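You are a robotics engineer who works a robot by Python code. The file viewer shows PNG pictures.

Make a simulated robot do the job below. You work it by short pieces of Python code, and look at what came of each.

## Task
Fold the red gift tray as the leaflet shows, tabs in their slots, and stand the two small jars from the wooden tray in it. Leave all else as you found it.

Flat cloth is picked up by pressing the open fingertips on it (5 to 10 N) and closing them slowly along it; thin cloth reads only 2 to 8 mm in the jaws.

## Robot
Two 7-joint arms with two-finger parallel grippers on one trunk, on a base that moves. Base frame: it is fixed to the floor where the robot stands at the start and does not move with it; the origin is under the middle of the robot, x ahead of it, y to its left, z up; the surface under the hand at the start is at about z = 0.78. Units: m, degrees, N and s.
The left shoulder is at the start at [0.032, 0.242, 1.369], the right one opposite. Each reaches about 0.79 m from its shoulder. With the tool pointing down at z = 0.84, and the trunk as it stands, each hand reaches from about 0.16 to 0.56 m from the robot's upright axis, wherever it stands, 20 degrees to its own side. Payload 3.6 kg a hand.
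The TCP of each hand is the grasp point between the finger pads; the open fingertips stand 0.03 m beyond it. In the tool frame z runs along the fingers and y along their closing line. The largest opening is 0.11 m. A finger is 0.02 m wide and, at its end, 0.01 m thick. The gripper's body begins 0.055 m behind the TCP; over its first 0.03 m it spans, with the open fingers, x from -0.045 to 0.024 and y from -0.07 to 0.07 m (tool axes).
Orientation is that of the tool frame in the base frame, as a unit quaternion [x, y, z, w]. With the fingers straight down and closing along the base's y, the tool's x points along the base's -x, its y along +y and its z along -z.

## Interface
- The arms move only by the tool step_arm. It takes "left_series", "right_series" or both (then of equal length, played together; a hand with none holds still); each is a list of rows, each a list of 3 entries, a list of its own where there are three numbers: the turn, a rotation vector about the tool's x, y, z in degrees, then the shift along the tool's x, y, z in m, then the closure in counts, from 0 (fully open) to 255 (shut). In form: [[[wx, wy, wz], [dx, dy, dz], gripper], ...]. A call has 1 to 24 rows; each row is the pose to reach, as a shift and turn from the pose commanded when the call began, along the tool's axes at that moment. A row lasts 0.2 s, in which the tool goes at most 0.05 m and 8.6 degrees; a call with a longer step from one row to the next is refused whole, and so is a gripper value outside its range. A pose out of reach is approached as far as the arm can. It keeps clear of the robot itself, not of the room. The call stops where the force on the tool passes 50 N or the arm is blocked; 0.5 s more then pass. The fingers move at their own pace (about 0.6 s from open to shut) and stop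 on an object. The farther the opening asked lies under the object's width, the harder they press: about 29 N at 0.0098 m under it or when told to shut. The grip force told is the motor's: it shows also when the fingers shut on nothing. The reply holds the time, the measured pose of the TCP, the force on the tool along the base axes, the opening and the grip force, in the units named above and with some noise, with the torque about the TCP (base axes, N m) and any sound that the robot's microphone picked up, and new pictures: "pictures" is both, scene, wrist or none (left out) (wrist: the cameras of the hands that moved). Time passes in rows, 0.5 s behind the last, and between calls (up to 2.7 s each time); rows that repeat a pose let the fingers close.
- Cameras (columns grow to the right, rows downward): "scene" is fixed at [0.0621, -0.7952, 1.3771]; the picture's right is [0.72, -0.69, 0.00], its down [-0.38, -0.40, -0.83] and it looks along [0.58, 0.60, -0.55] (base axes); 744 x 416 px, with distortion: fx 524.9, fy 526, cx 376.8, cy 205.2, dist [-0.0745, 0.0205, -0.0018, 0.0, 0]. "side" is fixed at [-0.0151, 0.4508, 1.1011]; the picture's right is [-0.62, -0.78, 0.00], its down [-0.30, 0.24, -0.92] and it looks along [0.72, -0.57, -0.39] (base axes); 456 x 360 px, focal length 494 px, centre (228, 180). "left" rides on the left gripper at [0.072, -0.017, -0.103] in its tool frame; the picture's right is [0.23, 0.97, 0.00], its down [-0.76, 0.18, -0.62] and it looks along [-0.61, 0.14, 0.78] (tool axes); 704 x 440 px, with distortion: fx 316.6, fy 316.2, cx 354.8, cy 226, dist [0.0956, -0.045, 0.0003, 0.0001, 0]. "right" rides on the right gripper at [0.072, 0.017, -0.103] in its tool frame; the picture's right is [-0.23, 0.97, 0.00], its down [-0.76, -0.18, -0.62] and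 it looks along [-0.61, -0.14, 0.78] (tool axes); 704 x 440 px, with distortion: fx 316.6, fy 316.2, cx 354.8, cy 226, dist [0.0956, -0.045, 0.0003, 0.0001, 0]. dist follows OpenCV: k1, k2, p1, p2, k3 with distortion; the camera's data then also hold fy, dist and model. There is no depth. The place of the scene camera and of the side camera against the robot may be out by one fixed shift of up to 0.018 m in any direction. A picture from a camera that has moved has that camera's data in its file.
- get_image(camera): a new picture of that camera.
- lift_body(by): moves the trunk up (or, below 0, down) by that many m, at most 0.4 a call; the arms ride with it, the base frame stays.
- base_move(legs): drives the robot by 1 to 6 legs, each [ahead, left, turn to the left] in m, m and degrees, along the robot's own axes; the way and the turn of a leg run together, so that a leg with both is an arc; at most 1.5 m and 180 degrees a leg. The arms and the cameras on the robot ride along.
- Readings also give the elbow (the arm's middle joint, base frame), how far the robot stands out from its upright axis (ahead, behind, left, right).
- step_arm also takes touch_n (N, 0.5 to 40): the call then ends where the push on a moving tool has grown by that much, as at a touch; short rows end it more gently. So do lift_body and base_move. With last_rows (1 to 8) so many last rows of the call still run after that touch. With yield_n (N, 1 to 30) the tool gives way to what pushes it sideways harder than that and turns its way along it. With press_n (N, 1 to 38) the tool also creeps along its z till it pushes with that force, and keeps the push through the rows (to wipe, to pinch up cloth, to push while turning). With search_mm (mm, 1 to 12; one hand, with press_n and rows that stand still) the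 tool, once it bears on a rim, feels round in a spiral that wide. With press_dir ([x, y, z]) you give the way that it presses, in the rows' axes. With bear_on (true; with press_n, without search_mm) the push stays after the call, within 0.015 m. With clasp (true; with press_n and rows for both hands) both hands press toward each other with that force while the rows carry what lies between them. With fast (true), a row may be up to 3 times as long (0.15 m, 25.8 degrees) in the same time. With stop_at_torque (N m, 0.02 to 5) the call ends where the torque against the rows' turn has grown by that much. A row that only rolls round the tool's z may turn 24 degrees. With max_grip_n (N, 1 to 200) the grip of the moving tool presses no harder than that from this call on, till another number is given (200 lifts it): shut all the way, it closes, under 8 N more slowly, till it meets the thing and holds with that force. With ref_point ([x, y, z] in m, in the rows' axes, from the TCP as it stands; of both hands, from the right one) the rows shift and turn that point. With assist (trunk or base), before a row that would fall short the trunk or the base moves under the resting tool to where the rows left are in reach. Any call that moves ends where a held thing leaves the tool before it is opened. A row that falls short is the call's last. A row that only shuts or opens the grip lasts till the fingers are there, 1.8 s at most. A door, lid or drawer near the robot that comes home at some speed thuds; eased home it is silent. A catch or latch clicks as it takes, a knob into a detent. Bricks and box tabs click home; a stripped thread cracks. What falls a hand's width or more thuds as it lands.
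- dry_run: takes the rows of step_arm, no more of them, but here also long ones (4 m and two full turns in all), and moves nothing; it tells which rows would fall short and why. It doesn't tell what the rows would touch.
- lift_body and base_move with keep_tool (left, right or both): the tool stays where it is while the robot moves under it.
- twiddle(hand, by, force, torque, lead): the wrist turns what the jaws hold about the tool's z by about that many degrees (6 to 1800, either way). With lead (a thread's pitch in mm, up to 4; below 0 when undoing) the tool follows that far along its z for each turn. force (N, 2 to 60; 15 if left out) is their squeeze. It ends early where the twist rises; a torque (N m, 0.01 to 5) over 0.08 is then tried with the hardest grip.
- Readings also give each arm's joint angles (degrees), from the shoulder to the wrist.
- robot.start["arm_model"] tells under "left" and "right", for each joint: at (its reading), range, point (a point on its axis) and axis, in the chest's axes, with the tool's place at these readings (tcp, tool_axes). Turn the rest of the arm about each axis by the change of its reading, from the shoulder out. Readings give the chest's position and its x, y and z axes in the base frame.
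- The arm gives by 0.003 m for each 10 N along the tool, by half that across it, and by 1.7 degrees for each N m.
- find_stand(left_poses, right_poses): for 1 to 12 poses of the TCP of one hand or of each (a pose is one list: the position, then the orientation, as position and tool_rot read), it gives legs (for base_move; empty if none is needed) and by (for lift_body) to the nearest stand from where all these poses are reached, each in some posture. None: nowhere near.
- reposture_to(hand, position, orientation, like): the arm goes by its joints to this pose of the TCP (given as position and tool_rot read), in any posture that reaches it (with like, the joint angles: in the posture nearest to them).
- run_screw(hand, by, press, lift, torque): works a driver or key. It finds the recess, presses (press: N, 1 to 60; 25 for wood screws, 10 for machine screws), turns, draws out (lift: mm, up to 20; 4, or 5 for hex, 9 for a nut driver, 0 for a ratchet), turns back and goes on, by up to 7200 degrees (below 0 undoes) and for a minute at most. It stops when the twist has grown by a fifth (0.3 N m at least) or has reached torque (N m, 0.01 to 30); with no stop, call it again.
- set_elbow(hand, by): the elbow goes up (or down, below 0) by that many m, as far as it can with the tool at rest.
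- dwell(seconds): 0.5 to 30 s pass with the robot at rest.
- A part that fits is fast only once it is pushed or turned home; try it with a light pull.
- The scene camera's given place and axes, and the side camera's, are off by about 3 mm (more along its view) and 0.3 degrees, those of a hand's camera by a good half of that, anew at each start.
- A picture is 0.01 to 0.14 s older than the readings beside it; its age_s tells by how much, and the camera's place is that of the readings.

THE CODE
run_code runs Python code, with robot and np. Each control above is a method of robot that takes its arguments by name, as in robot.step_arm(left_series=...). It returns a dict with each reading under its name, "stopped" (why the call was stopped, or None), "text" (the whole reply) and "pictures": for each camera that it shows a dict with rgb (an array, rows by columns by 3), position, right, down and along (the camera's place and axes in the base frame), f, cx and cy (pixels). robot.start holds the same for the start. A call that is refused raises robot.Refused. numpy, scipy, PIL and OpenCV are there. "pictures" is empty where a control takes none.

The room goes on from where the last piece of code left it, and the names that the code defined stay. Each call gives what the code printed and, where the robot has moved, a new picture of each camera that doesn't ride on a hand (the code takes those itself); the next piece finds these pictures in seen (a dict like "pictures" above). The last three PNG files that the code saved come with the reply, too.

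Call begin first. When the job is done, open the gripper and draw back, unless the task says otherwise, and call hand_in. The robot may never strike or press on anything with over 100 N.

Request:
begin()

```text
The code runs in /workdir/runs/start0.
time_s: 0.0
left_position: [0.3869, 0.1401, 0.9261]
left_tool_rot: [0.001, 1.0, 0.0, -0.001]
left_force: [-0.6, -0.6, 0.1]
left_wrist_torque: [0.0, 0.01, 0.02]
left_grip_width: 0.1098
left_grasp_force: 0.1
left_joint angles: [11.3, -4.4, -14.2, 95.4, 47.6, -133.8, 63.8]
left_elbow: [0.1103, 0.2105, 1.0666]
right_position: [0.4652, -0.2511, 1.02]
right_tool_rot: [0.0, 1.0, -0.001, 0.0]
right_force: [0.1, 0.6, 0.4]
right_wrist_torque: [-0.03, 0.02, 0.03]
right_grip_width: 0.1102
right_grasp_force: 0.0
right_joint angles: [30.5, -13.2, 16.2, 91.4, 93.6, 154.0, 96.9]
right_elbow: [0.2036, -0.1775, 1.1139]
trunk travel left (down, up): [-0.483, 0.28]
robot x, y, heading: [-0.003, 0.0002, -0.0]
stands out: [0.515, 0.271, 0.299, 0.322]
chest position: [0.0129, -0.0006, 1.3695]
chest axes: [[0.9994, 0.0, -0.034], [0.0, 1.0, 0.0], [0.034, 0.0, 0.9994]]
at 0 s; pictures: scene, side
```

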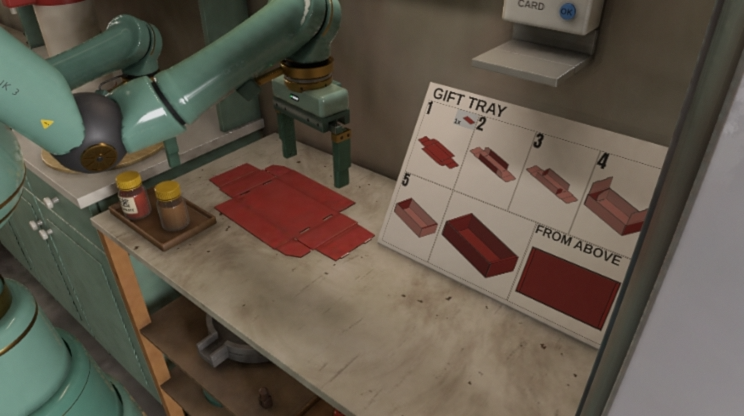

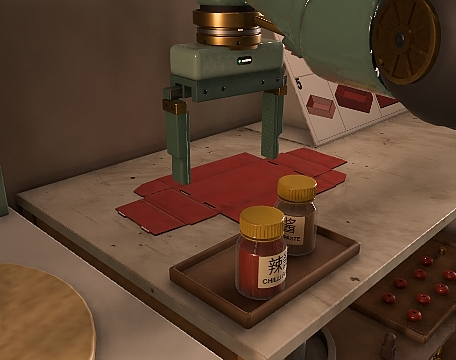

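```python
from PIL import Image
import cv2, json
print(robot.start.keys())
for c in ['left','right']:
    r=robot.get_image(camera=c)
    p=r['pictures'][c]
    print({k:v for k,v in p.items() if k!='rgb'})
    Image.fromarray(p['rgb']).resize((1408,880),Image.LANCZOS).save(f'{c}.png')
s=robot.start['pictures']['scene']
print({k:v for k,v in s.items() if k!='rgb'})
Image.fromarray(s['rgb'][70:360,370:680]).resize((1240,1160),Image.LANCZOS).save('leaf.png')
print(robot.start['arm_model'])
```

```text
dict_keys(['stopped', 'text', 'time_s', 'left_position', 'left_tool_rot', 'left_force', 'left_wrist_torque', 'left_grip_width', 'left_grasp_force', 'left_joint angles', 'left_elbow', 'right_position', 'right_tool_rot', 'right_force', 'right_wrist_torque', 'right_grip_width', 'right_grasp_force', 'right_joint angles', 'right_elbow', 'trunk travel left (down, up)', 'robot x, y, heading', 'stands out', 'chest position', 'chest axes', 'pictures', 'arm_model'])
{'position': array([0.3139, 0.1238, 1.0298]), 'right': array([-2.259e-01,  9.741e-01,  4.000e-04]), 'down': array([0.7622, 0.1765, 0.6228]), 'along': array([ 0.6067,  0.1409, -0.7824]), 'f': 316.6, 'cx': 354.8, 'cy': 226.0, 'fy': 316.2, 'dist': array([ 0.0956, -0.045 ,  0.0003,  0.0001,  0.    ]), 'model': 'radial', 'age_s': 0.082}
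{'position': array([ 0.3932, -0.2358,  1.1253]), 'right': array([ 2.27e-01,  9.74e-01, -6.00e-04]), 'down': array([ 0.7618, -0.1772,  0.6231]), 'along': array([ 0.6067, -0.1418, -0.7822]), 'f': 316.6, 'cx': 354.8, 'cy': 226.0, 'fy': 316.2, 'dist': array([ 0.0956, -0.045 ,  0.0003,  0.0001,  0.    ]), 'model': 'radial', 'age_s': 0.077}
{'position': array([ 0.0621, -0.7952,  1.3771]), 'right': array([ 0.7191, -0.6949,  0.    ]), 'down': array([-0.3828, -0.3961, -0.8346]), 'along': array([ 0.58  ,  0.6002, -0.5508]), 'f': 524.9, 'cx': 376.8, 'cy': 205.2, 'fy': 526.0, 'dist': array([-0.0745,  0.0205, -0.0018,  0.    ,  0.    ]), 'model': 'radial', 'age_s': 0.082}
{'left': {'at': [11.31, -4.4, -14.22, 95.43, 47.58, -133.82, 63.77], 'range': [[-66.0, 170.0], [-23.0, 147.0], [-147.0, 147.0], [2.0, 144.0], [-164.0, 164.0], [-164.0, 164.0], [-172.0, 172.0]], 'point': [[0.0195, 0.1737, 0.0002], [0.0195, 0.2417, 0.0002], [0.0378, 0.2346, -0.0913], [0.1082, 0.2107, -0.2987], [0.2017, 0.186, -0.2988], [0.3826, 0.1397, -0.2399], [0.3845, 0.1397, -0.2949]], 'axis': [[0.0, -1.0, 0.0], [0.9805, 0.0, 0.1966], [-0.196, 0.0767, 0.9776], [-0.2554, -0.9665, 0.0246], [-0.924, 0.2365, -0.3006], [-0.7933, -0.3826, 0.4736], [-0.034, 0.0002, 0.9994]], 'slides': [False, False, False, False, False, False, False], 'tcp': [0.3891, 0.1396, -0.4298], 'tool_axes': [[-0.9994, -0.0001, -0.034], [0.0, 1.0, -0.0002], [0.034, -0.0002, -0.9994]]}, 'right': {'at': [30.53, -13.2, 16.24, 91.39, 93.64, 154.04, 96.88], 'range': [[-66.0, 170.0], [-23.0, 147.0], [-147.0, 147.0], [2.0, 144.0], [-164.0, 164.0], [-164.0, 164.0], [-172.0, 172.0]], 'point': [[0.0195, -0.1737, 0.0002], [0.0195, -0.2417, 0.0003], [0.0658, -0.2203, -0.0782], [0.1989, -0.1784, -0.2487], [0.292, -0.1975, -0.2311], [0.4579, -0.2519, -0.1423], [0.4598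, -0.2519, -0.1973]], 'axis': [[0.0, -1.0, 0.0], [-0.8612, 0.0, -0.5082], [0.4948, 0.2284, -0.8385], [-0.1295, -0.9347, -0.331], [0.847, -0.2778, 0.4532], [0.8763, 0.104, -0.4704], [0.0342, 0.0003, -0.9994]], 'slides': [False, False, False, False, False, False, False], 'tcp': [0.4644, -0.2518, -0.3322], 'tool_axes': [[-0.9994, 0.0, -0.0342], [0.0, 1.0, 0.0003], [0.0342, 0.0003, -0.9994]]}}
at 0 s; pictures: left.png, right.png, leaf.png
```

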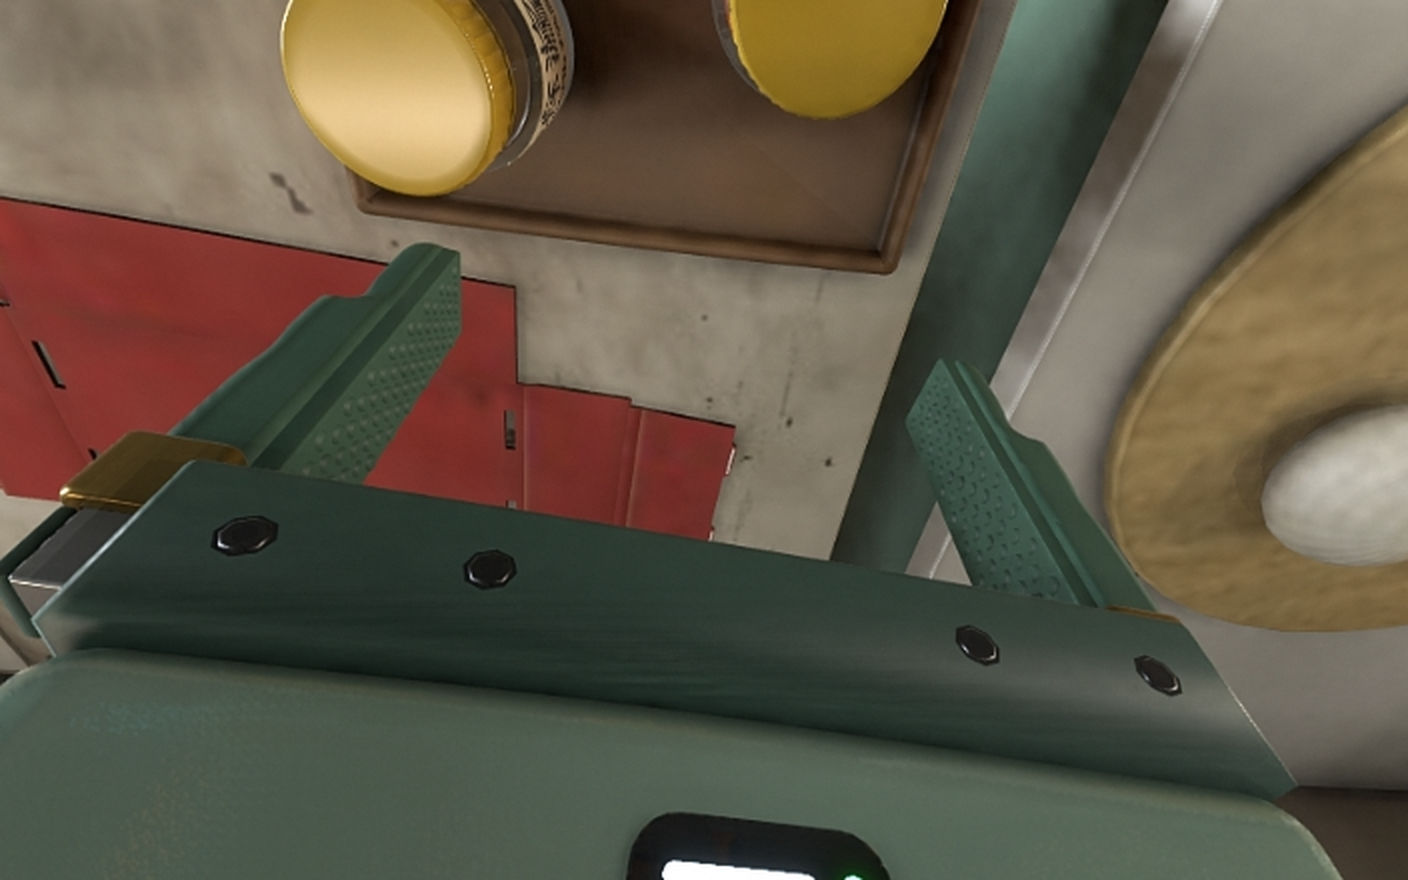

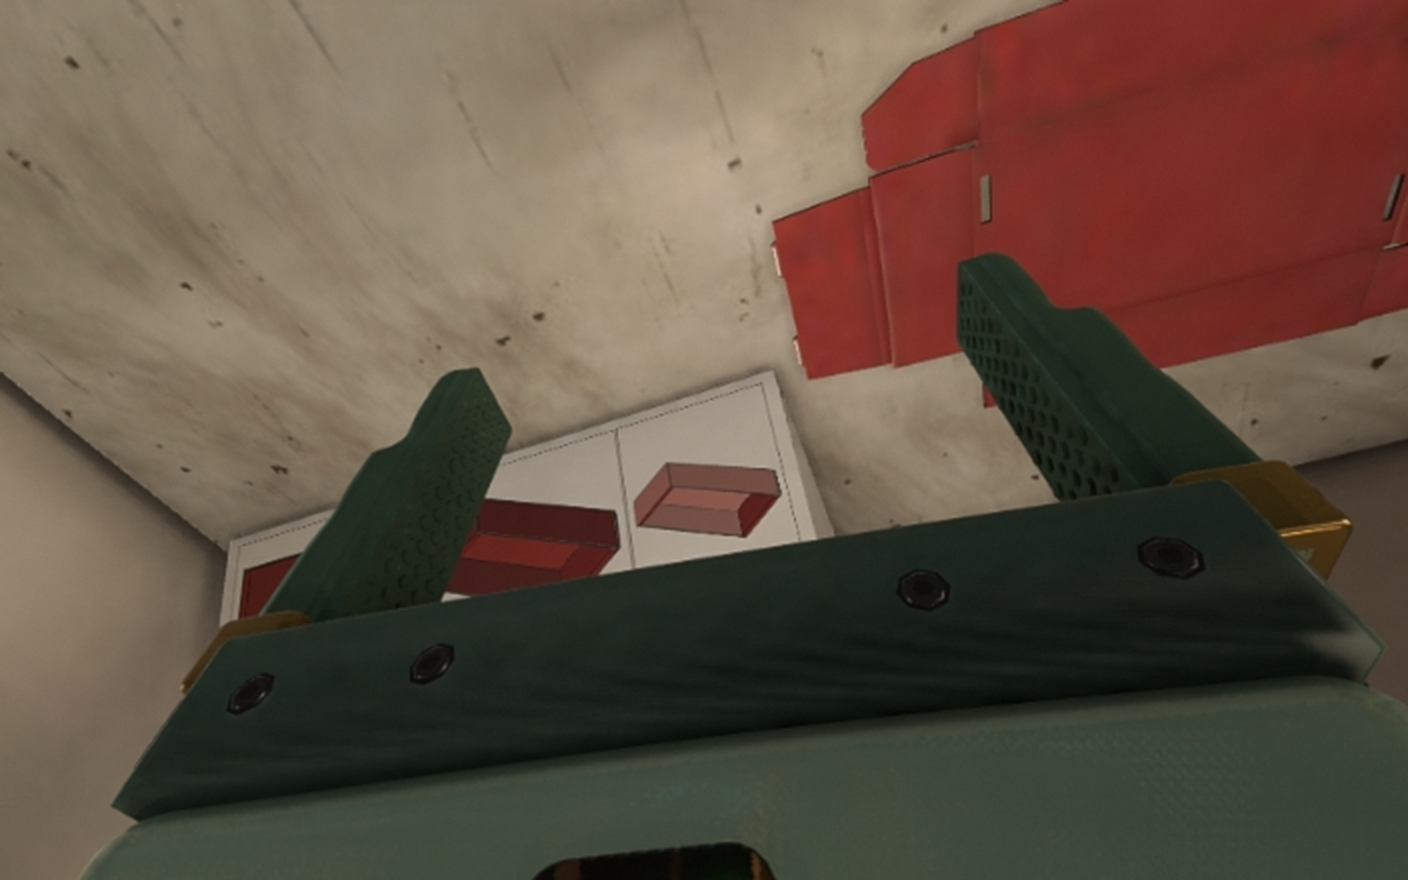

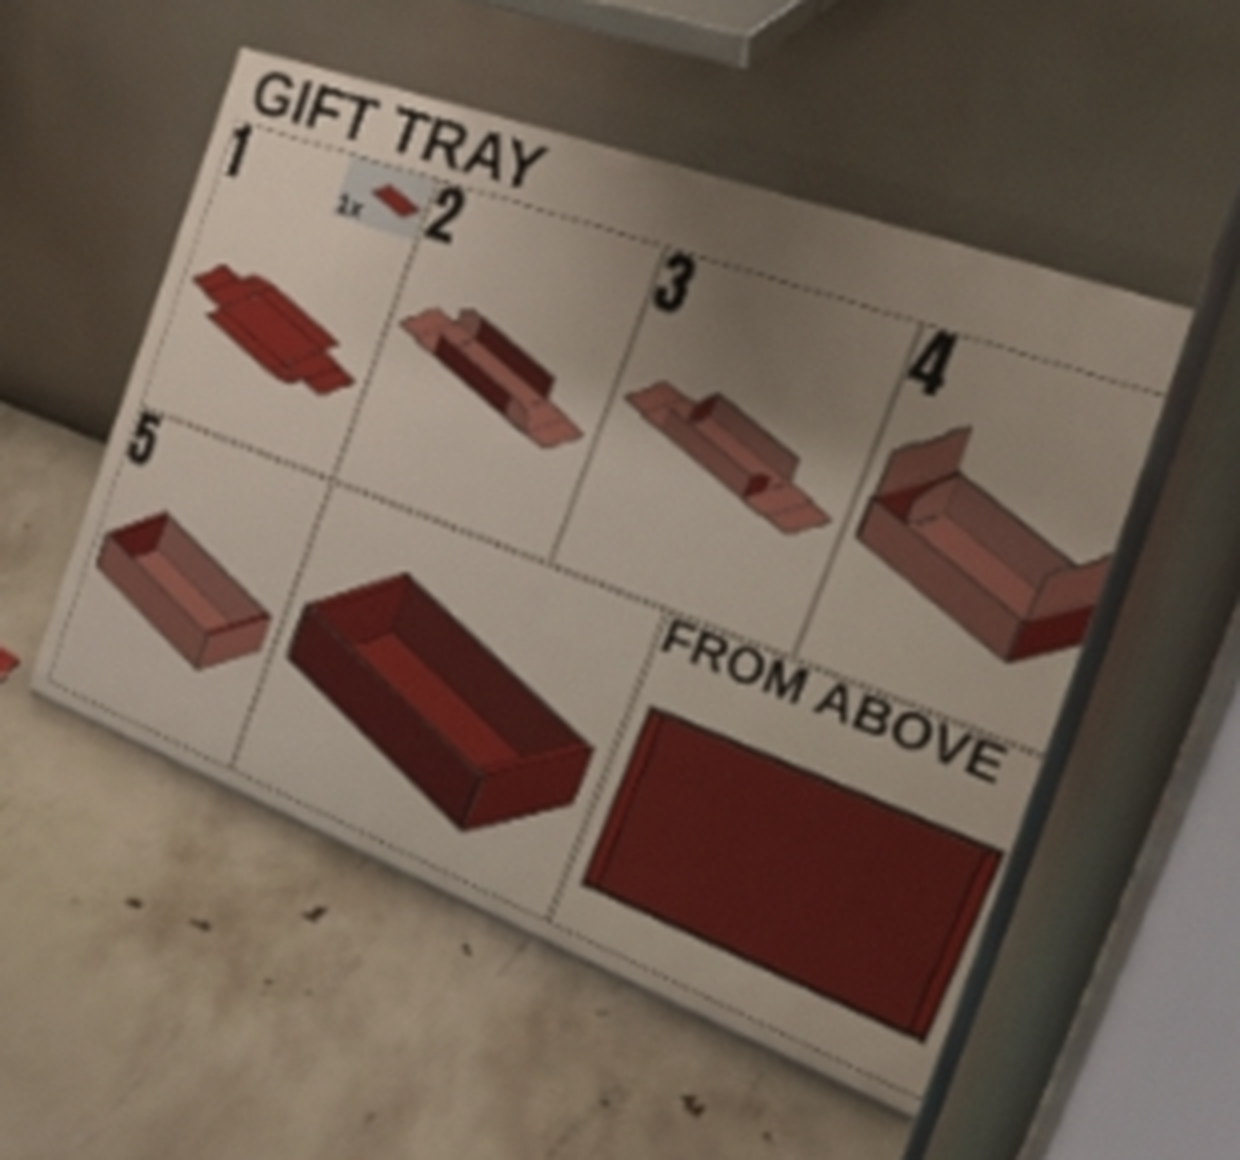

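```python
lib = r'''
import numpy as np, cv2
from PIL import Image, ImageDraw
from scipy.spatial.transform import Rotation as Rot, Slerp
def proj(p, P):
    P=np.atleast_2d(np.asarray(P,float)); d=P-p['position']
    x=d@p['right']; y=d@p['down']; z=d@p['along']
    z=np.where(z<1e-4,1e-4,z)
    x=x/z; y=y/z
    if 'dist' in p and p['dist'] is not None:
        k1,k2,p1,p2,k3=p['dist']; r2=x*x+y*y
        bad=r2>2.2
        f=1+k1*r2+k2*r2*r2+k3*r2**3
        x,y=x*f+2*p1*x*y+p2*(r2+2*x*x), y*f+p1*(r2+2*y*y)+2*p2*x*y
        x=np.where(bad,99,x)
    return np.stack([p['cx']+p['f']*x, p['cy']+p.get('fy',p['f'])*y],1)
def ray(p,u,v):
    K=np.array([[p['f'],0,p['cx']],[0,p.get('fy',p['f']),p['cy']],[0,0,1]])
    D=np.array(p['dist']) if 'dist' in p and p['dist'] is not None else np.zeros(5)
    x,y=cv2.undistortPointsIter(np.array([[[u,v]]],float),K,D,None,None,(3,50,1e-9))[0,0]
    d=p['right']*x+p['down']*y+p['along']
    return d/np.linalg.norm(d)
def onz(p,u,v,z):
    d=ray(p,u,v); return p['position']+d*(z-p['position'][2])/d[2]
def tri(obs):
    A=np.zeros((3,3)); b=np.zeros(3)
    for p,u,v in obs:
        d=ray(p,u,v); M=np.eye(3)-np.outer(d,d); A+=M; b+=M@p['position']
    X=np.linalg.solve(A,b)
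    return X,[np.round(proj(p,X)[0]-[u,v],1) for p,u,v in obs]
def rect(p,z,x0,x1,y0,y1,s=3000,grid=0.02,name=None):
    # up = +x, left = +y
    H=int((x1-x0)*s); W=int((y1-y0)*s)
    xs=x1-(np.arange(H))/s; ys=y1-(np.arange(W))/s
    X,Y=np.meshgrid(xs,ys,indexing='ij')
    uv=proj(p,np.stack([X.ravel(),Y.ravel(),np.full(X.size,z)],1)).reshape(H,W,2).astype(np.float32)
    im=cv2.remap(p['rgb'],uv[...,0],uv[...,1],cv2.INTER_CUBIC)
    I=Image.fromarray(im); D=ImageDraw.Draw(I)
    if grid:
        for x in np.arange(np.ceil(x0/grid)*grid,x1,grid):
            r=(x1-x)*s; D.line([(0,r),(12,r)],fill=(0,255,255)); D.text((14,r-5),f'{x:.2f}',fill=(0,255,255))
            for y in np.arange(np.ceil(y0/grid)*grid,y1,grid):
                c=(y1-y)*s; D.line([(c-2,r),(c+2,r)],fill=(0,255,255)); D.line([(c,r-2),(c,r+2)],fill=(0,255,255))
        for y in np.arange(np.ceil(y0/grid)*grid,y1,grid):
            c=(y1-y)*s; D.line([(c,0),(c,12)],fill=(0,255,255)); D.text((c-12,14),f'{y:.2f}',fill=(0,255,255))
    if name: I.save(name)
    return I
def show(p,name,box=None,k=2,pts=None,gain=1.0,lines=None):
    im=p['rgb']
    if gain!=1: im=np.clip(255*(im/255.)**(1/gain),0,255).astype(np.uint8)
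    I=Image.fromarray(im)
    if box is None: box=(0,0,I.width,I.height)
    I=I.crop(box).resize((int((box[2]-box[0])*k),int((box[3]-box[1])*k)),Image.LANCZOS)
    D=ImageDraw.Draw(I)
    if pts is not None:
        for uv in proj(p,pts):
            u=(uv[0]+.5-box[0])*k; v=(uv[1]+.5-box[1])*k
            D.ellipse([u-2,v-2,u+2,v+2],outline=(0,255,255))
    if lines is not None:
        for a,b in lines:
            P=np.linspace(a,b,10); uv=(proj(p,P)+.5-box[:2])*k
            D.line([tuple(x) for x in uv],fill=(0,255,255))
    if name: I.save(name)
    return I
'''
open('lib.py','w').write(lib); exec(lib)
L0=robot.get_image(camera='left')['pictures']['left']; R0=robot.get_image(camera='right')['pictures']['right']
S0=robot.start['pictures']['scene']; D0=robot.start['pictures']['side']
rect(S0,0.78,0.25,0.75,-0.35,0.3,s=2000,name='a.png')
rect(R0,0.78,0.25,0.75,-0.35,0.3,s=2000,name='b.png')
rect(D0,0.78,0.25,0.75,-0.35,0.3,s=2000,name='c.png')
```

```text
at 0 s; pictures: a.png, b.png, c.png
```

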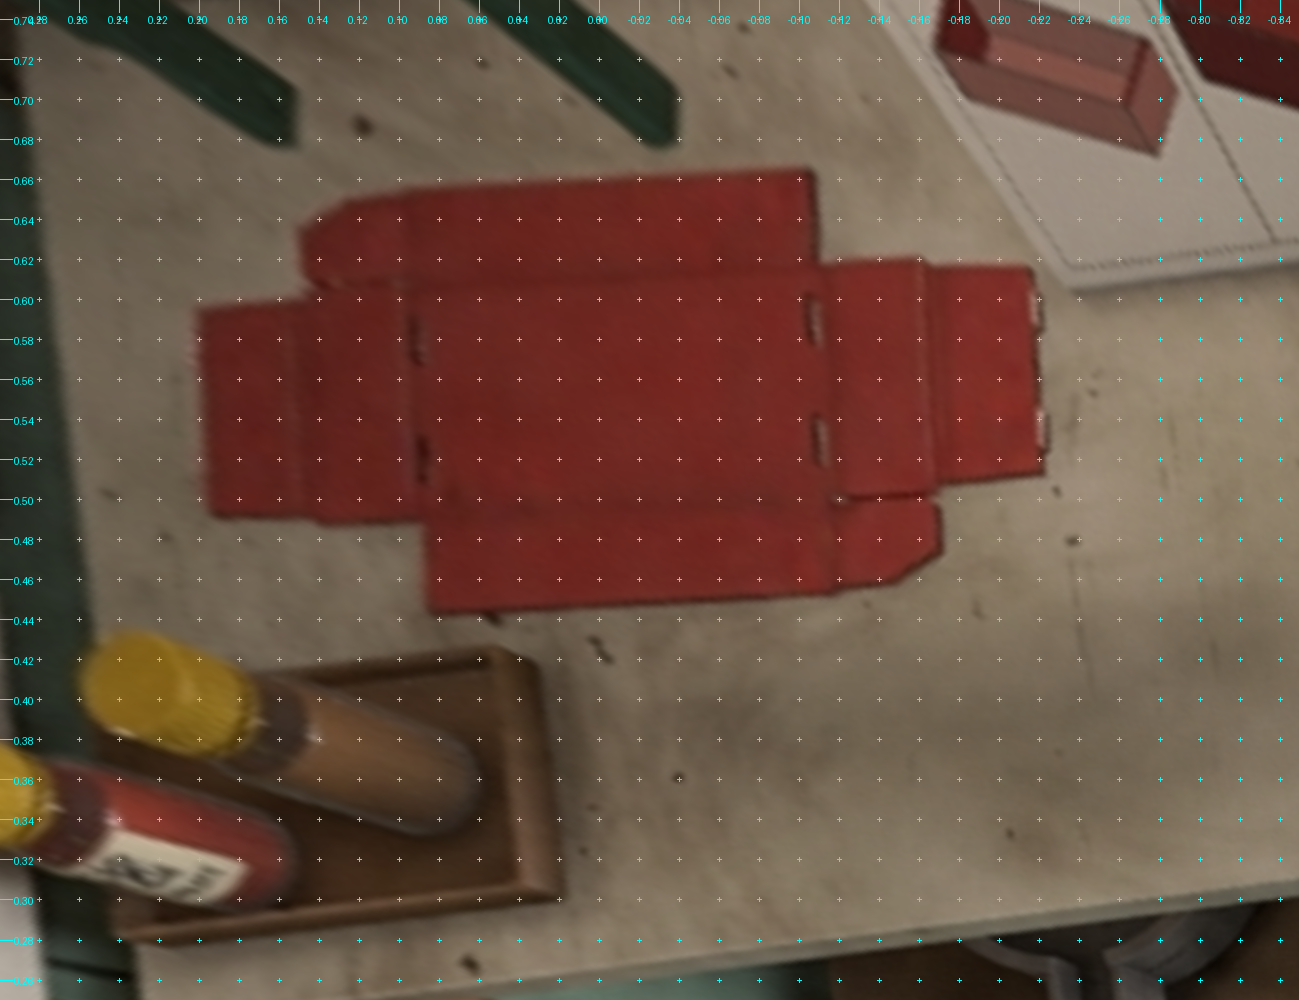

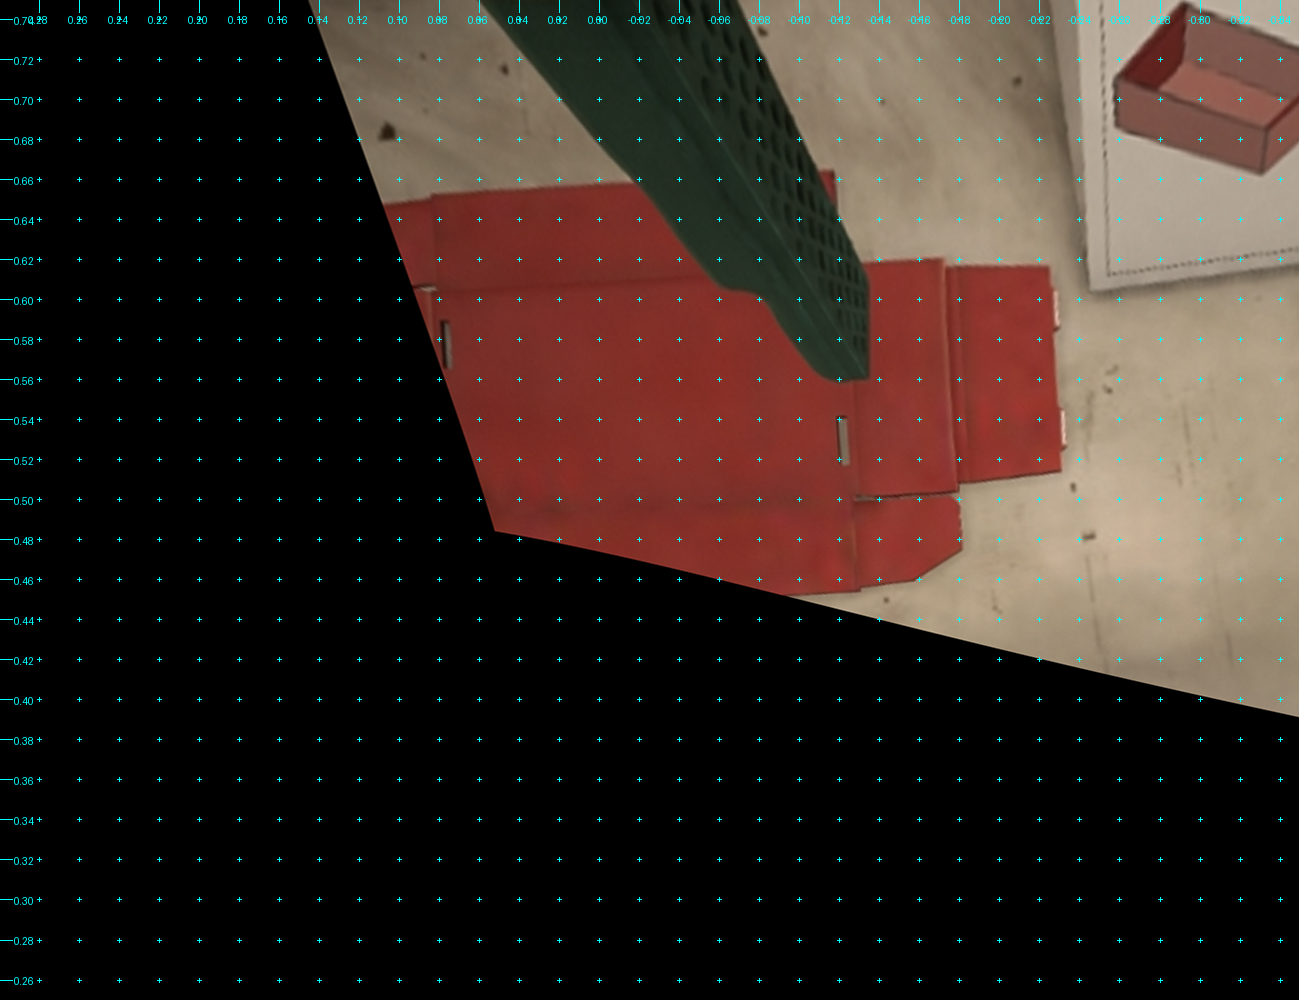

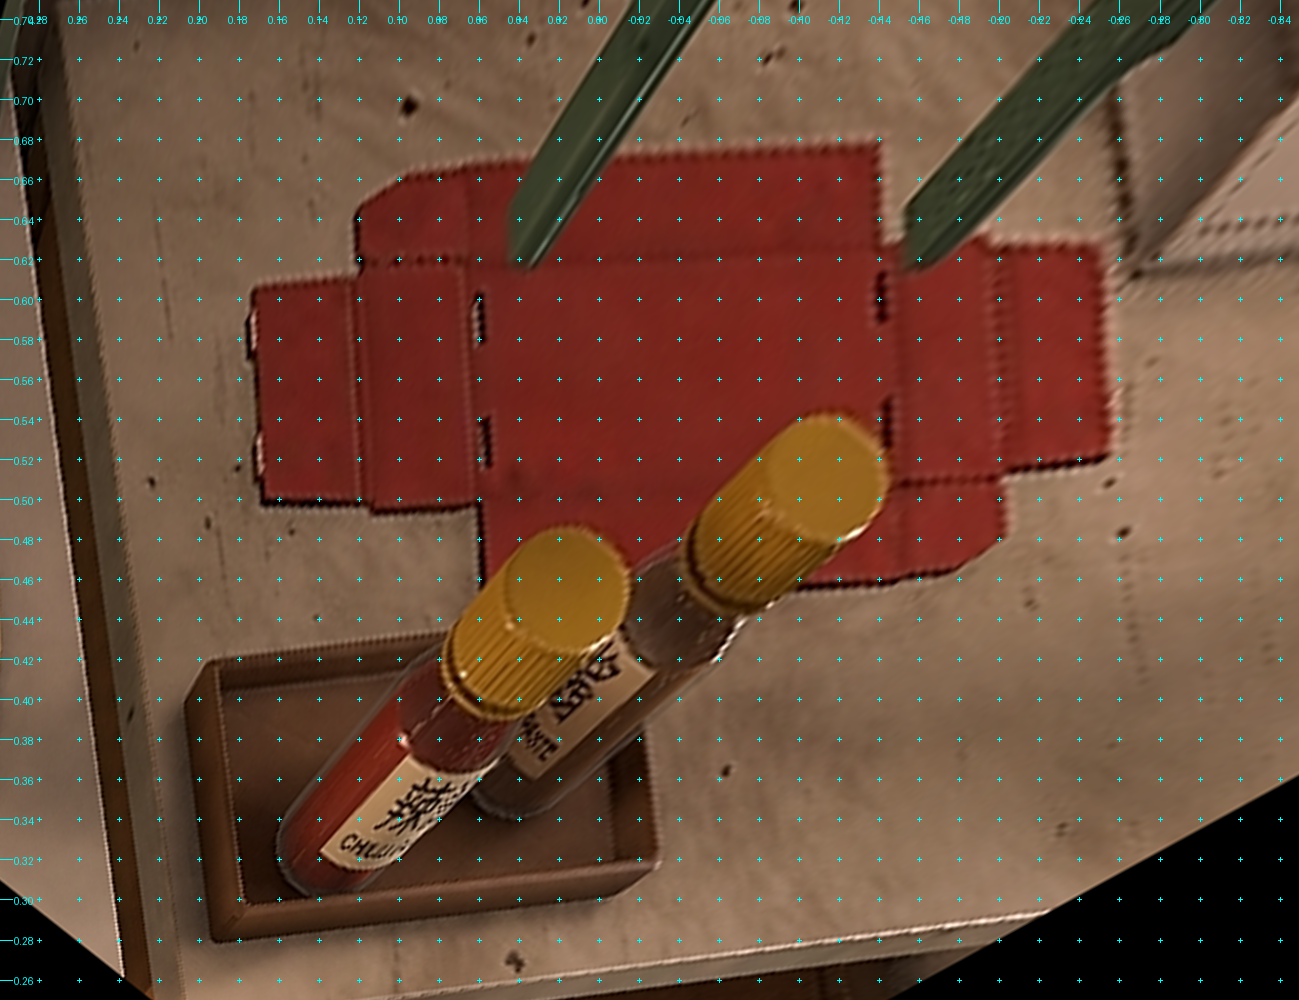

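```python
lib2 = r'''
ST={}; CMD={}; GR={'left':0,'right':0}; LAST={}
def upd(r,moved=(),ok=True):
    global LAST
    LAST=r
    for h in ('left','right'):
        if h+'_position' in r:
            ST[h]=(np.array(r[h+'_position'],float),Rot.from_quat(r[h+'_tool_rot']))
def sync(h=None):
    for k in ([h] if h else ['left','right']): CMD[k]=(ST[k][0].copy(),ST[k][1])
def rep(r,hs=('left','right')):
    s=f"t={r.get('time_s')} stop={r.get('stopped')}"
    for h in hs:
        if h+'_position' in r:
            s+=f"\n {h}: p={np.round(r[h+'_position'],4).tolist()} F={r[h+'_force']} T={r[h+'_wrist_torque']} w={r[h+'_grip_width']} g={r[h+'_grasp_force']}"
            if h in CMD: s+=f" err={np.round((ST[h][0]-CMD[h][0])*1000,1).tolist()} {np.degrees((ST[h][1]*CMD[h][1].inv()).magnitude()):.1f}deg"
    for ln in r['text'].split('\n'):
        key=ln.split(':')[0]
        if not (key.startswith('left_') or key.startswith('right_') or key in('time_s','trunk travel left (down, up)','robot x, y, heading','stands out','chest position','chest axes')): s+='\n  | '+ln
    print(s)
def mkR(z,y=None,x=None):
    z=np.array(z,float); z/=np.linalg.norm(z)
    if y is not None:
        y=np.array(y,float); y-=z*(y@z); y/=np.linalg.norm(y); x=np.cross(y,z)
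    else:
        x=np.array(x,float); x-=z*(x@z); x/=np.linalg.norm(x); y=np.cross(z,x)
    return Rot.from_matrix(np.stack([x,y,z],1))
DOWN=mkR([0,0,-1],y=[0,1,0])
def Rz(a): return Rot.from_euler('z',a,degrees=True)
def Rx(a): return Rot.from_euler('x',a,degrees=True)
def Ry(a): return Rot.from_euler('y',a,degrees=True)
def cnt(w): return int(np.clip(round(255*(1-w/0.11)),0,255))
def interp(start,wps,g0,step=0.04,ang=7.5):
    out=[]; p0,R0=start; g=g0
    for w in wps:
        p1=p0 if w[0] is None else np.array(w[0],float); R1=R0 if (len(w)<2 or w[1] is None) else w[1]
        if len(w)>2 and w[2] is not None: g=w[2]
        n=max(1,int(np.ceil(np.linalg.norm(p1-p0)/step-1e-6)),int(np.ceil(np.degrees((R0.inv()*R1).magnitude())/ang-1e-6)))
        rv=(R0.inv()*R1).as_rotvec()
        for i in range(1,n+1):
            out.append((p0+(p1-p0)*i/n,R0*Rot.from_rotvec(rv*i/n),g))
        p0,R0=p1,R1
    return out
def torows(start,poses):
    p0,R0=start
    return [[np.degrees((R0.inv()*R).as_rotvec()).tolist(),R0.inv().apply(p-p0).tolist(),int(g)] for p,R,g in poses]
def go(left=None,right=None,step=0.04,ang=7.5,quiet=False,hold=0,**kw):
    P={}
    if left is not None: P['left']=interp(CMD['left'],left,GR['left'],step,ang)
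    if right is not None: P['right']=interp(CMD['right'],right,GR['right'],step,ang)
    n=max(len(v) for v in P.values())+hold
    for h in P: P[h]+= [P[h][-1]]*(n-len(P[h]))
    i=0
    while i<n:
        j=min(n,i+24)
        # keep turns within a call well below 180 deg
        while j>i+1 and any(np.degrees((CMD[h][1].inv()*P[h][k][1]).magnitude())>150 for h in P for k in range(i,j)): j-=1
        args={h+'_series':torows(CMD[h],P[h][i:j]) for h in P}
        r=robot.step_arm(**args,**kw); upd(r)
        for h in P:
            GR[h]=P[h][j-1][2]
            CMD[h]=P[h][j-1][:2]
        if r['stopped'] or 'press_n' in kw or 'yield_n' in kw:
            if not quiet or r['stopped']: rep(r,list(P))
            for h in P: sync(h)
            if r['stopped']: return r
        else:
            far=[h for h in P if np.linalg.norm(ST[h][0]-CMD[h][0])>0.012 or np.degrees((ST[h][1]*CMD[h][1].inv()).magnitude())>4]
            if far:
                print('FAR from command',far); rep(r,list(P))
                r['far']=True
                return r
            if j==n and not quiet: rep(r,list(P))
        i=j
    return r
def dry(left=None,right=None):
    args={}
    n=max(len(w) for w in (left,right) if w is not None)
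    for h,w in (('left',left),('right',right)):
        if w is not None:
            ps=interp(CMD[h],w,GR[h],9,170); ps+=[ps[-1]]*(n-len(ps))
            args[h+'_series']=torows(CMD[h],ps)
    r=robot.dry_run(**args); print(r['text']); return r
def pic(c): return robot.get_image(camera=c)['pictures'][c]
def joints(): print('L',LAST.get('left_joint angles'),LAST.get('left_elbow'),'\nR',LAST.get('right_joint angles'),LAST.get('right_elbow'),'\nbase',LAST.get('robot x, y, heading'),'chest',LAST.get('chest position'),LAST.get('stands out'))
'''
open('lib2.py','w').write(lib2); exec(lib2)
upd(robot.start); sync()
dry(left=[([0.42,0.16,1.05],DOWN)], right=[([0.44,-0.3,1.05],Ry(-35)*DOWN)])
print(robot.find_stand(left_poses=[[0.55,0.0,0.81,0,1,0,0]],right_poses=[[0.69,-0.05,0.81,0,1,0,0]])['text'])
```

```text
every row is in reach
legs: [[0.0, -0.075, 0.0], [0.0, 0.0, 15.0]]
by: -0.4
at 0 s; pictures: scene, side
```

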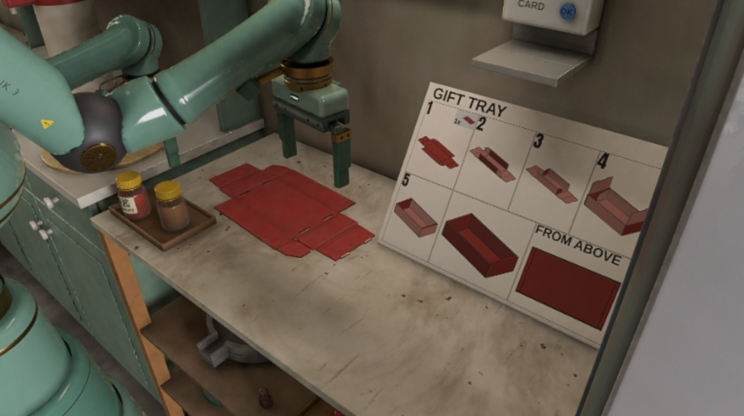

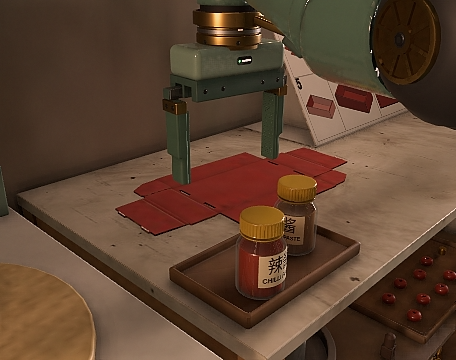

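```python
r=go(left=[([0.40,0.14,1.0],DOWN),([0.47,0.10,1.05],Ry(-15)*DOWN)], right=[([0.44,-0.38,1.02],Ry(-50)*DOWN)])
joints()
L1=pic('left');R1=pic('right')
show(L1,'a.png');show(R1,'b.png')
```

```text
FAR from command ['right']
t=3.3 stop=None
 left: p=[0.4712, 0.1016, 1.052] F=[0.8, -0.6, -0.1] T=[-0.04, 0.02, -0.02] w=0.1098 g=0.1 err=[1.2, 1.6, 2.0] 0.3deg
 right: p=[0.4448, -0.3565, 1.0202] F=[0.4, 0.2, 0.0] T=[0.01, 0.03, 0.0] w=0.1102 g=0.0 err=[4.8, 23.5, 0.2] 9.0deg
  | right hand out of reach, approached as far as the arm can: row 6 (row 6: the arm would meet the robot's body; short by 0.004 m and 2.0 degrees)
  | left joints allow a turn about the tool's z of: [270.0, -100.0]
  | right joints allow a turn about the tool's z of: [0.0, -300.0]
L [43.0, 17.8, -49.6, 98.9, 76.8, -127.2, 96.5] [0.2464, 0.3165, 1.1517] 
R [7.6, -7.2, 28.3, 115.4, 161.3, 97.2, 121.7] [0.0864, -0.2152, 1.0645] 
base [-0.003, 0.0002, -0.0] chest [0.013, -0.0002, 1.3695] [0.5, 0.271, 0.388, 0.427]
at 3 s; pictures: scene, side, a.png, b.png
```

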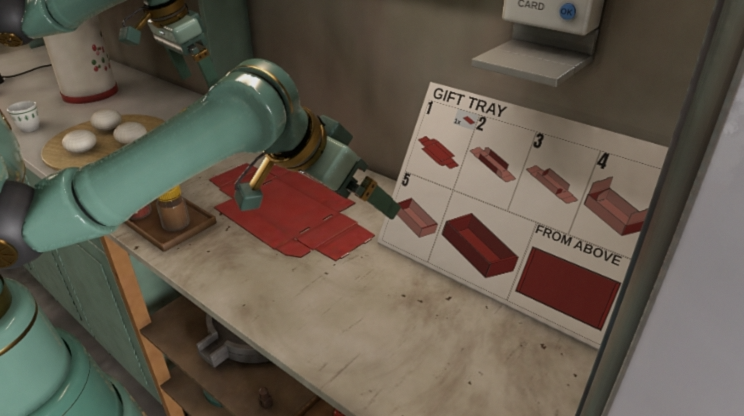

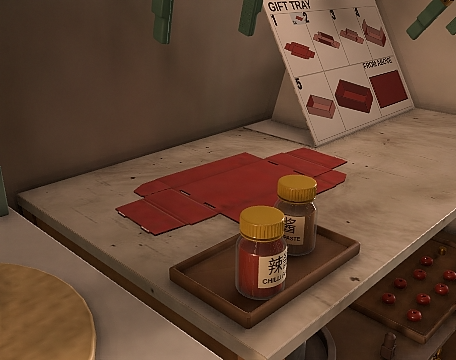

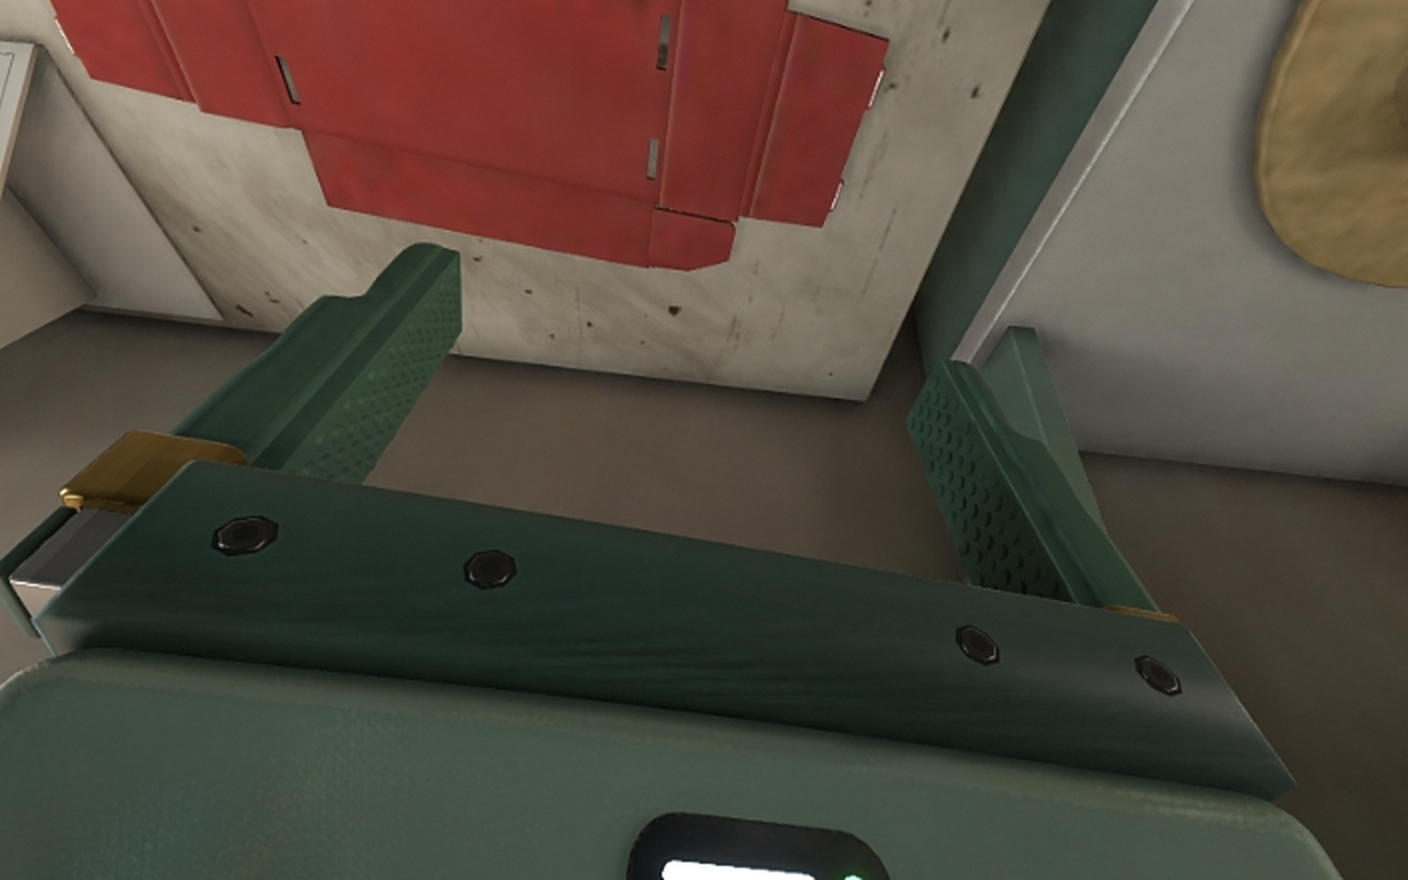

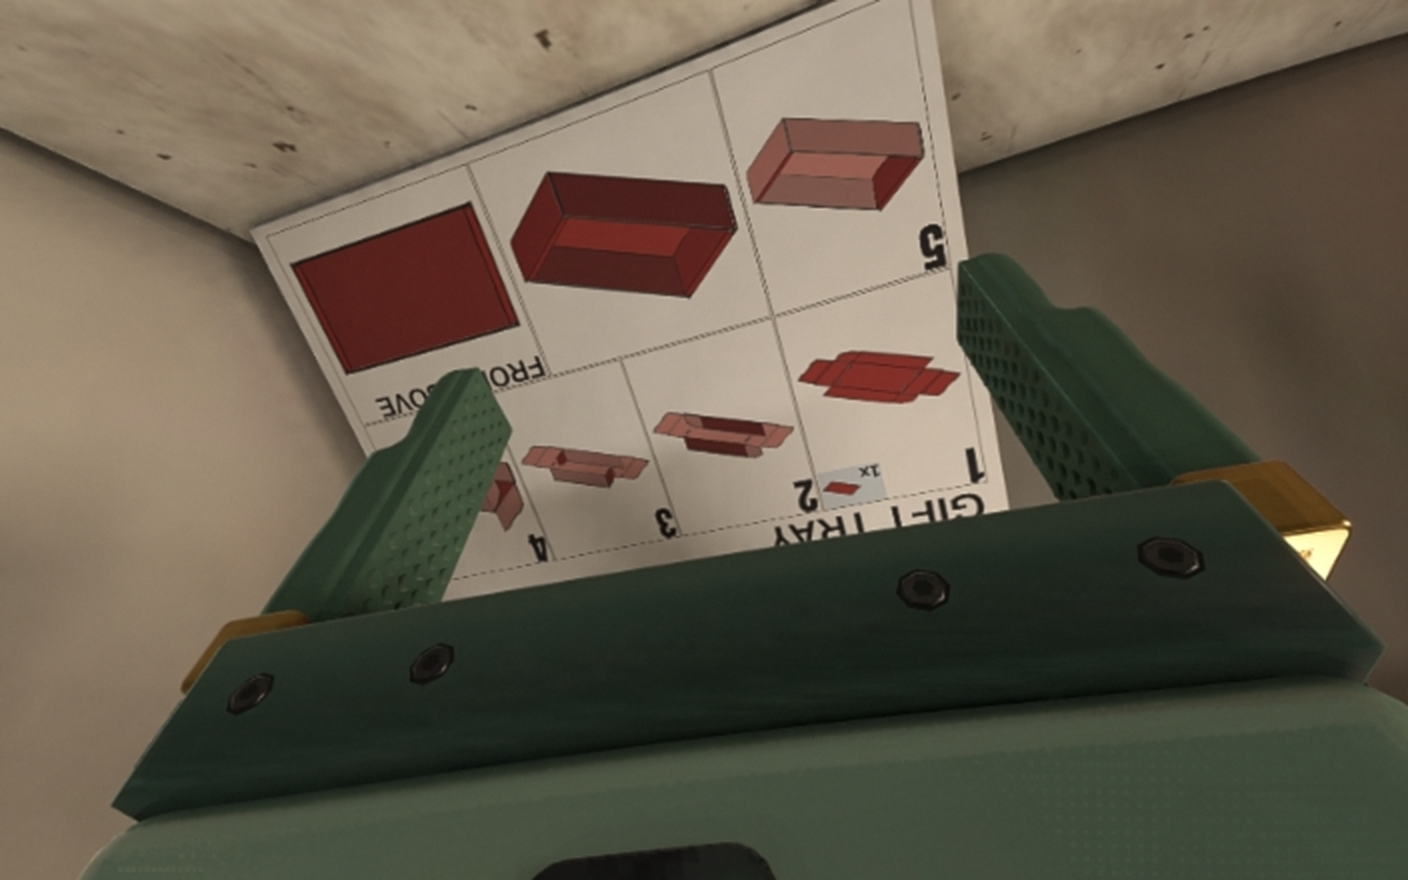

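```python
sync()
show(R1,None,box=(230,20,500,290),k=5).rotate(180).save('a.png')
show(seen['side'],'b.png',box=(100,135,360,250),k=6)
rect(L1,0.78,0.48,0.70,-0.26,0.22,s=3000,name='c.png')
```

```text
at 3 s; pictures: a.png, b.png, c.png
```

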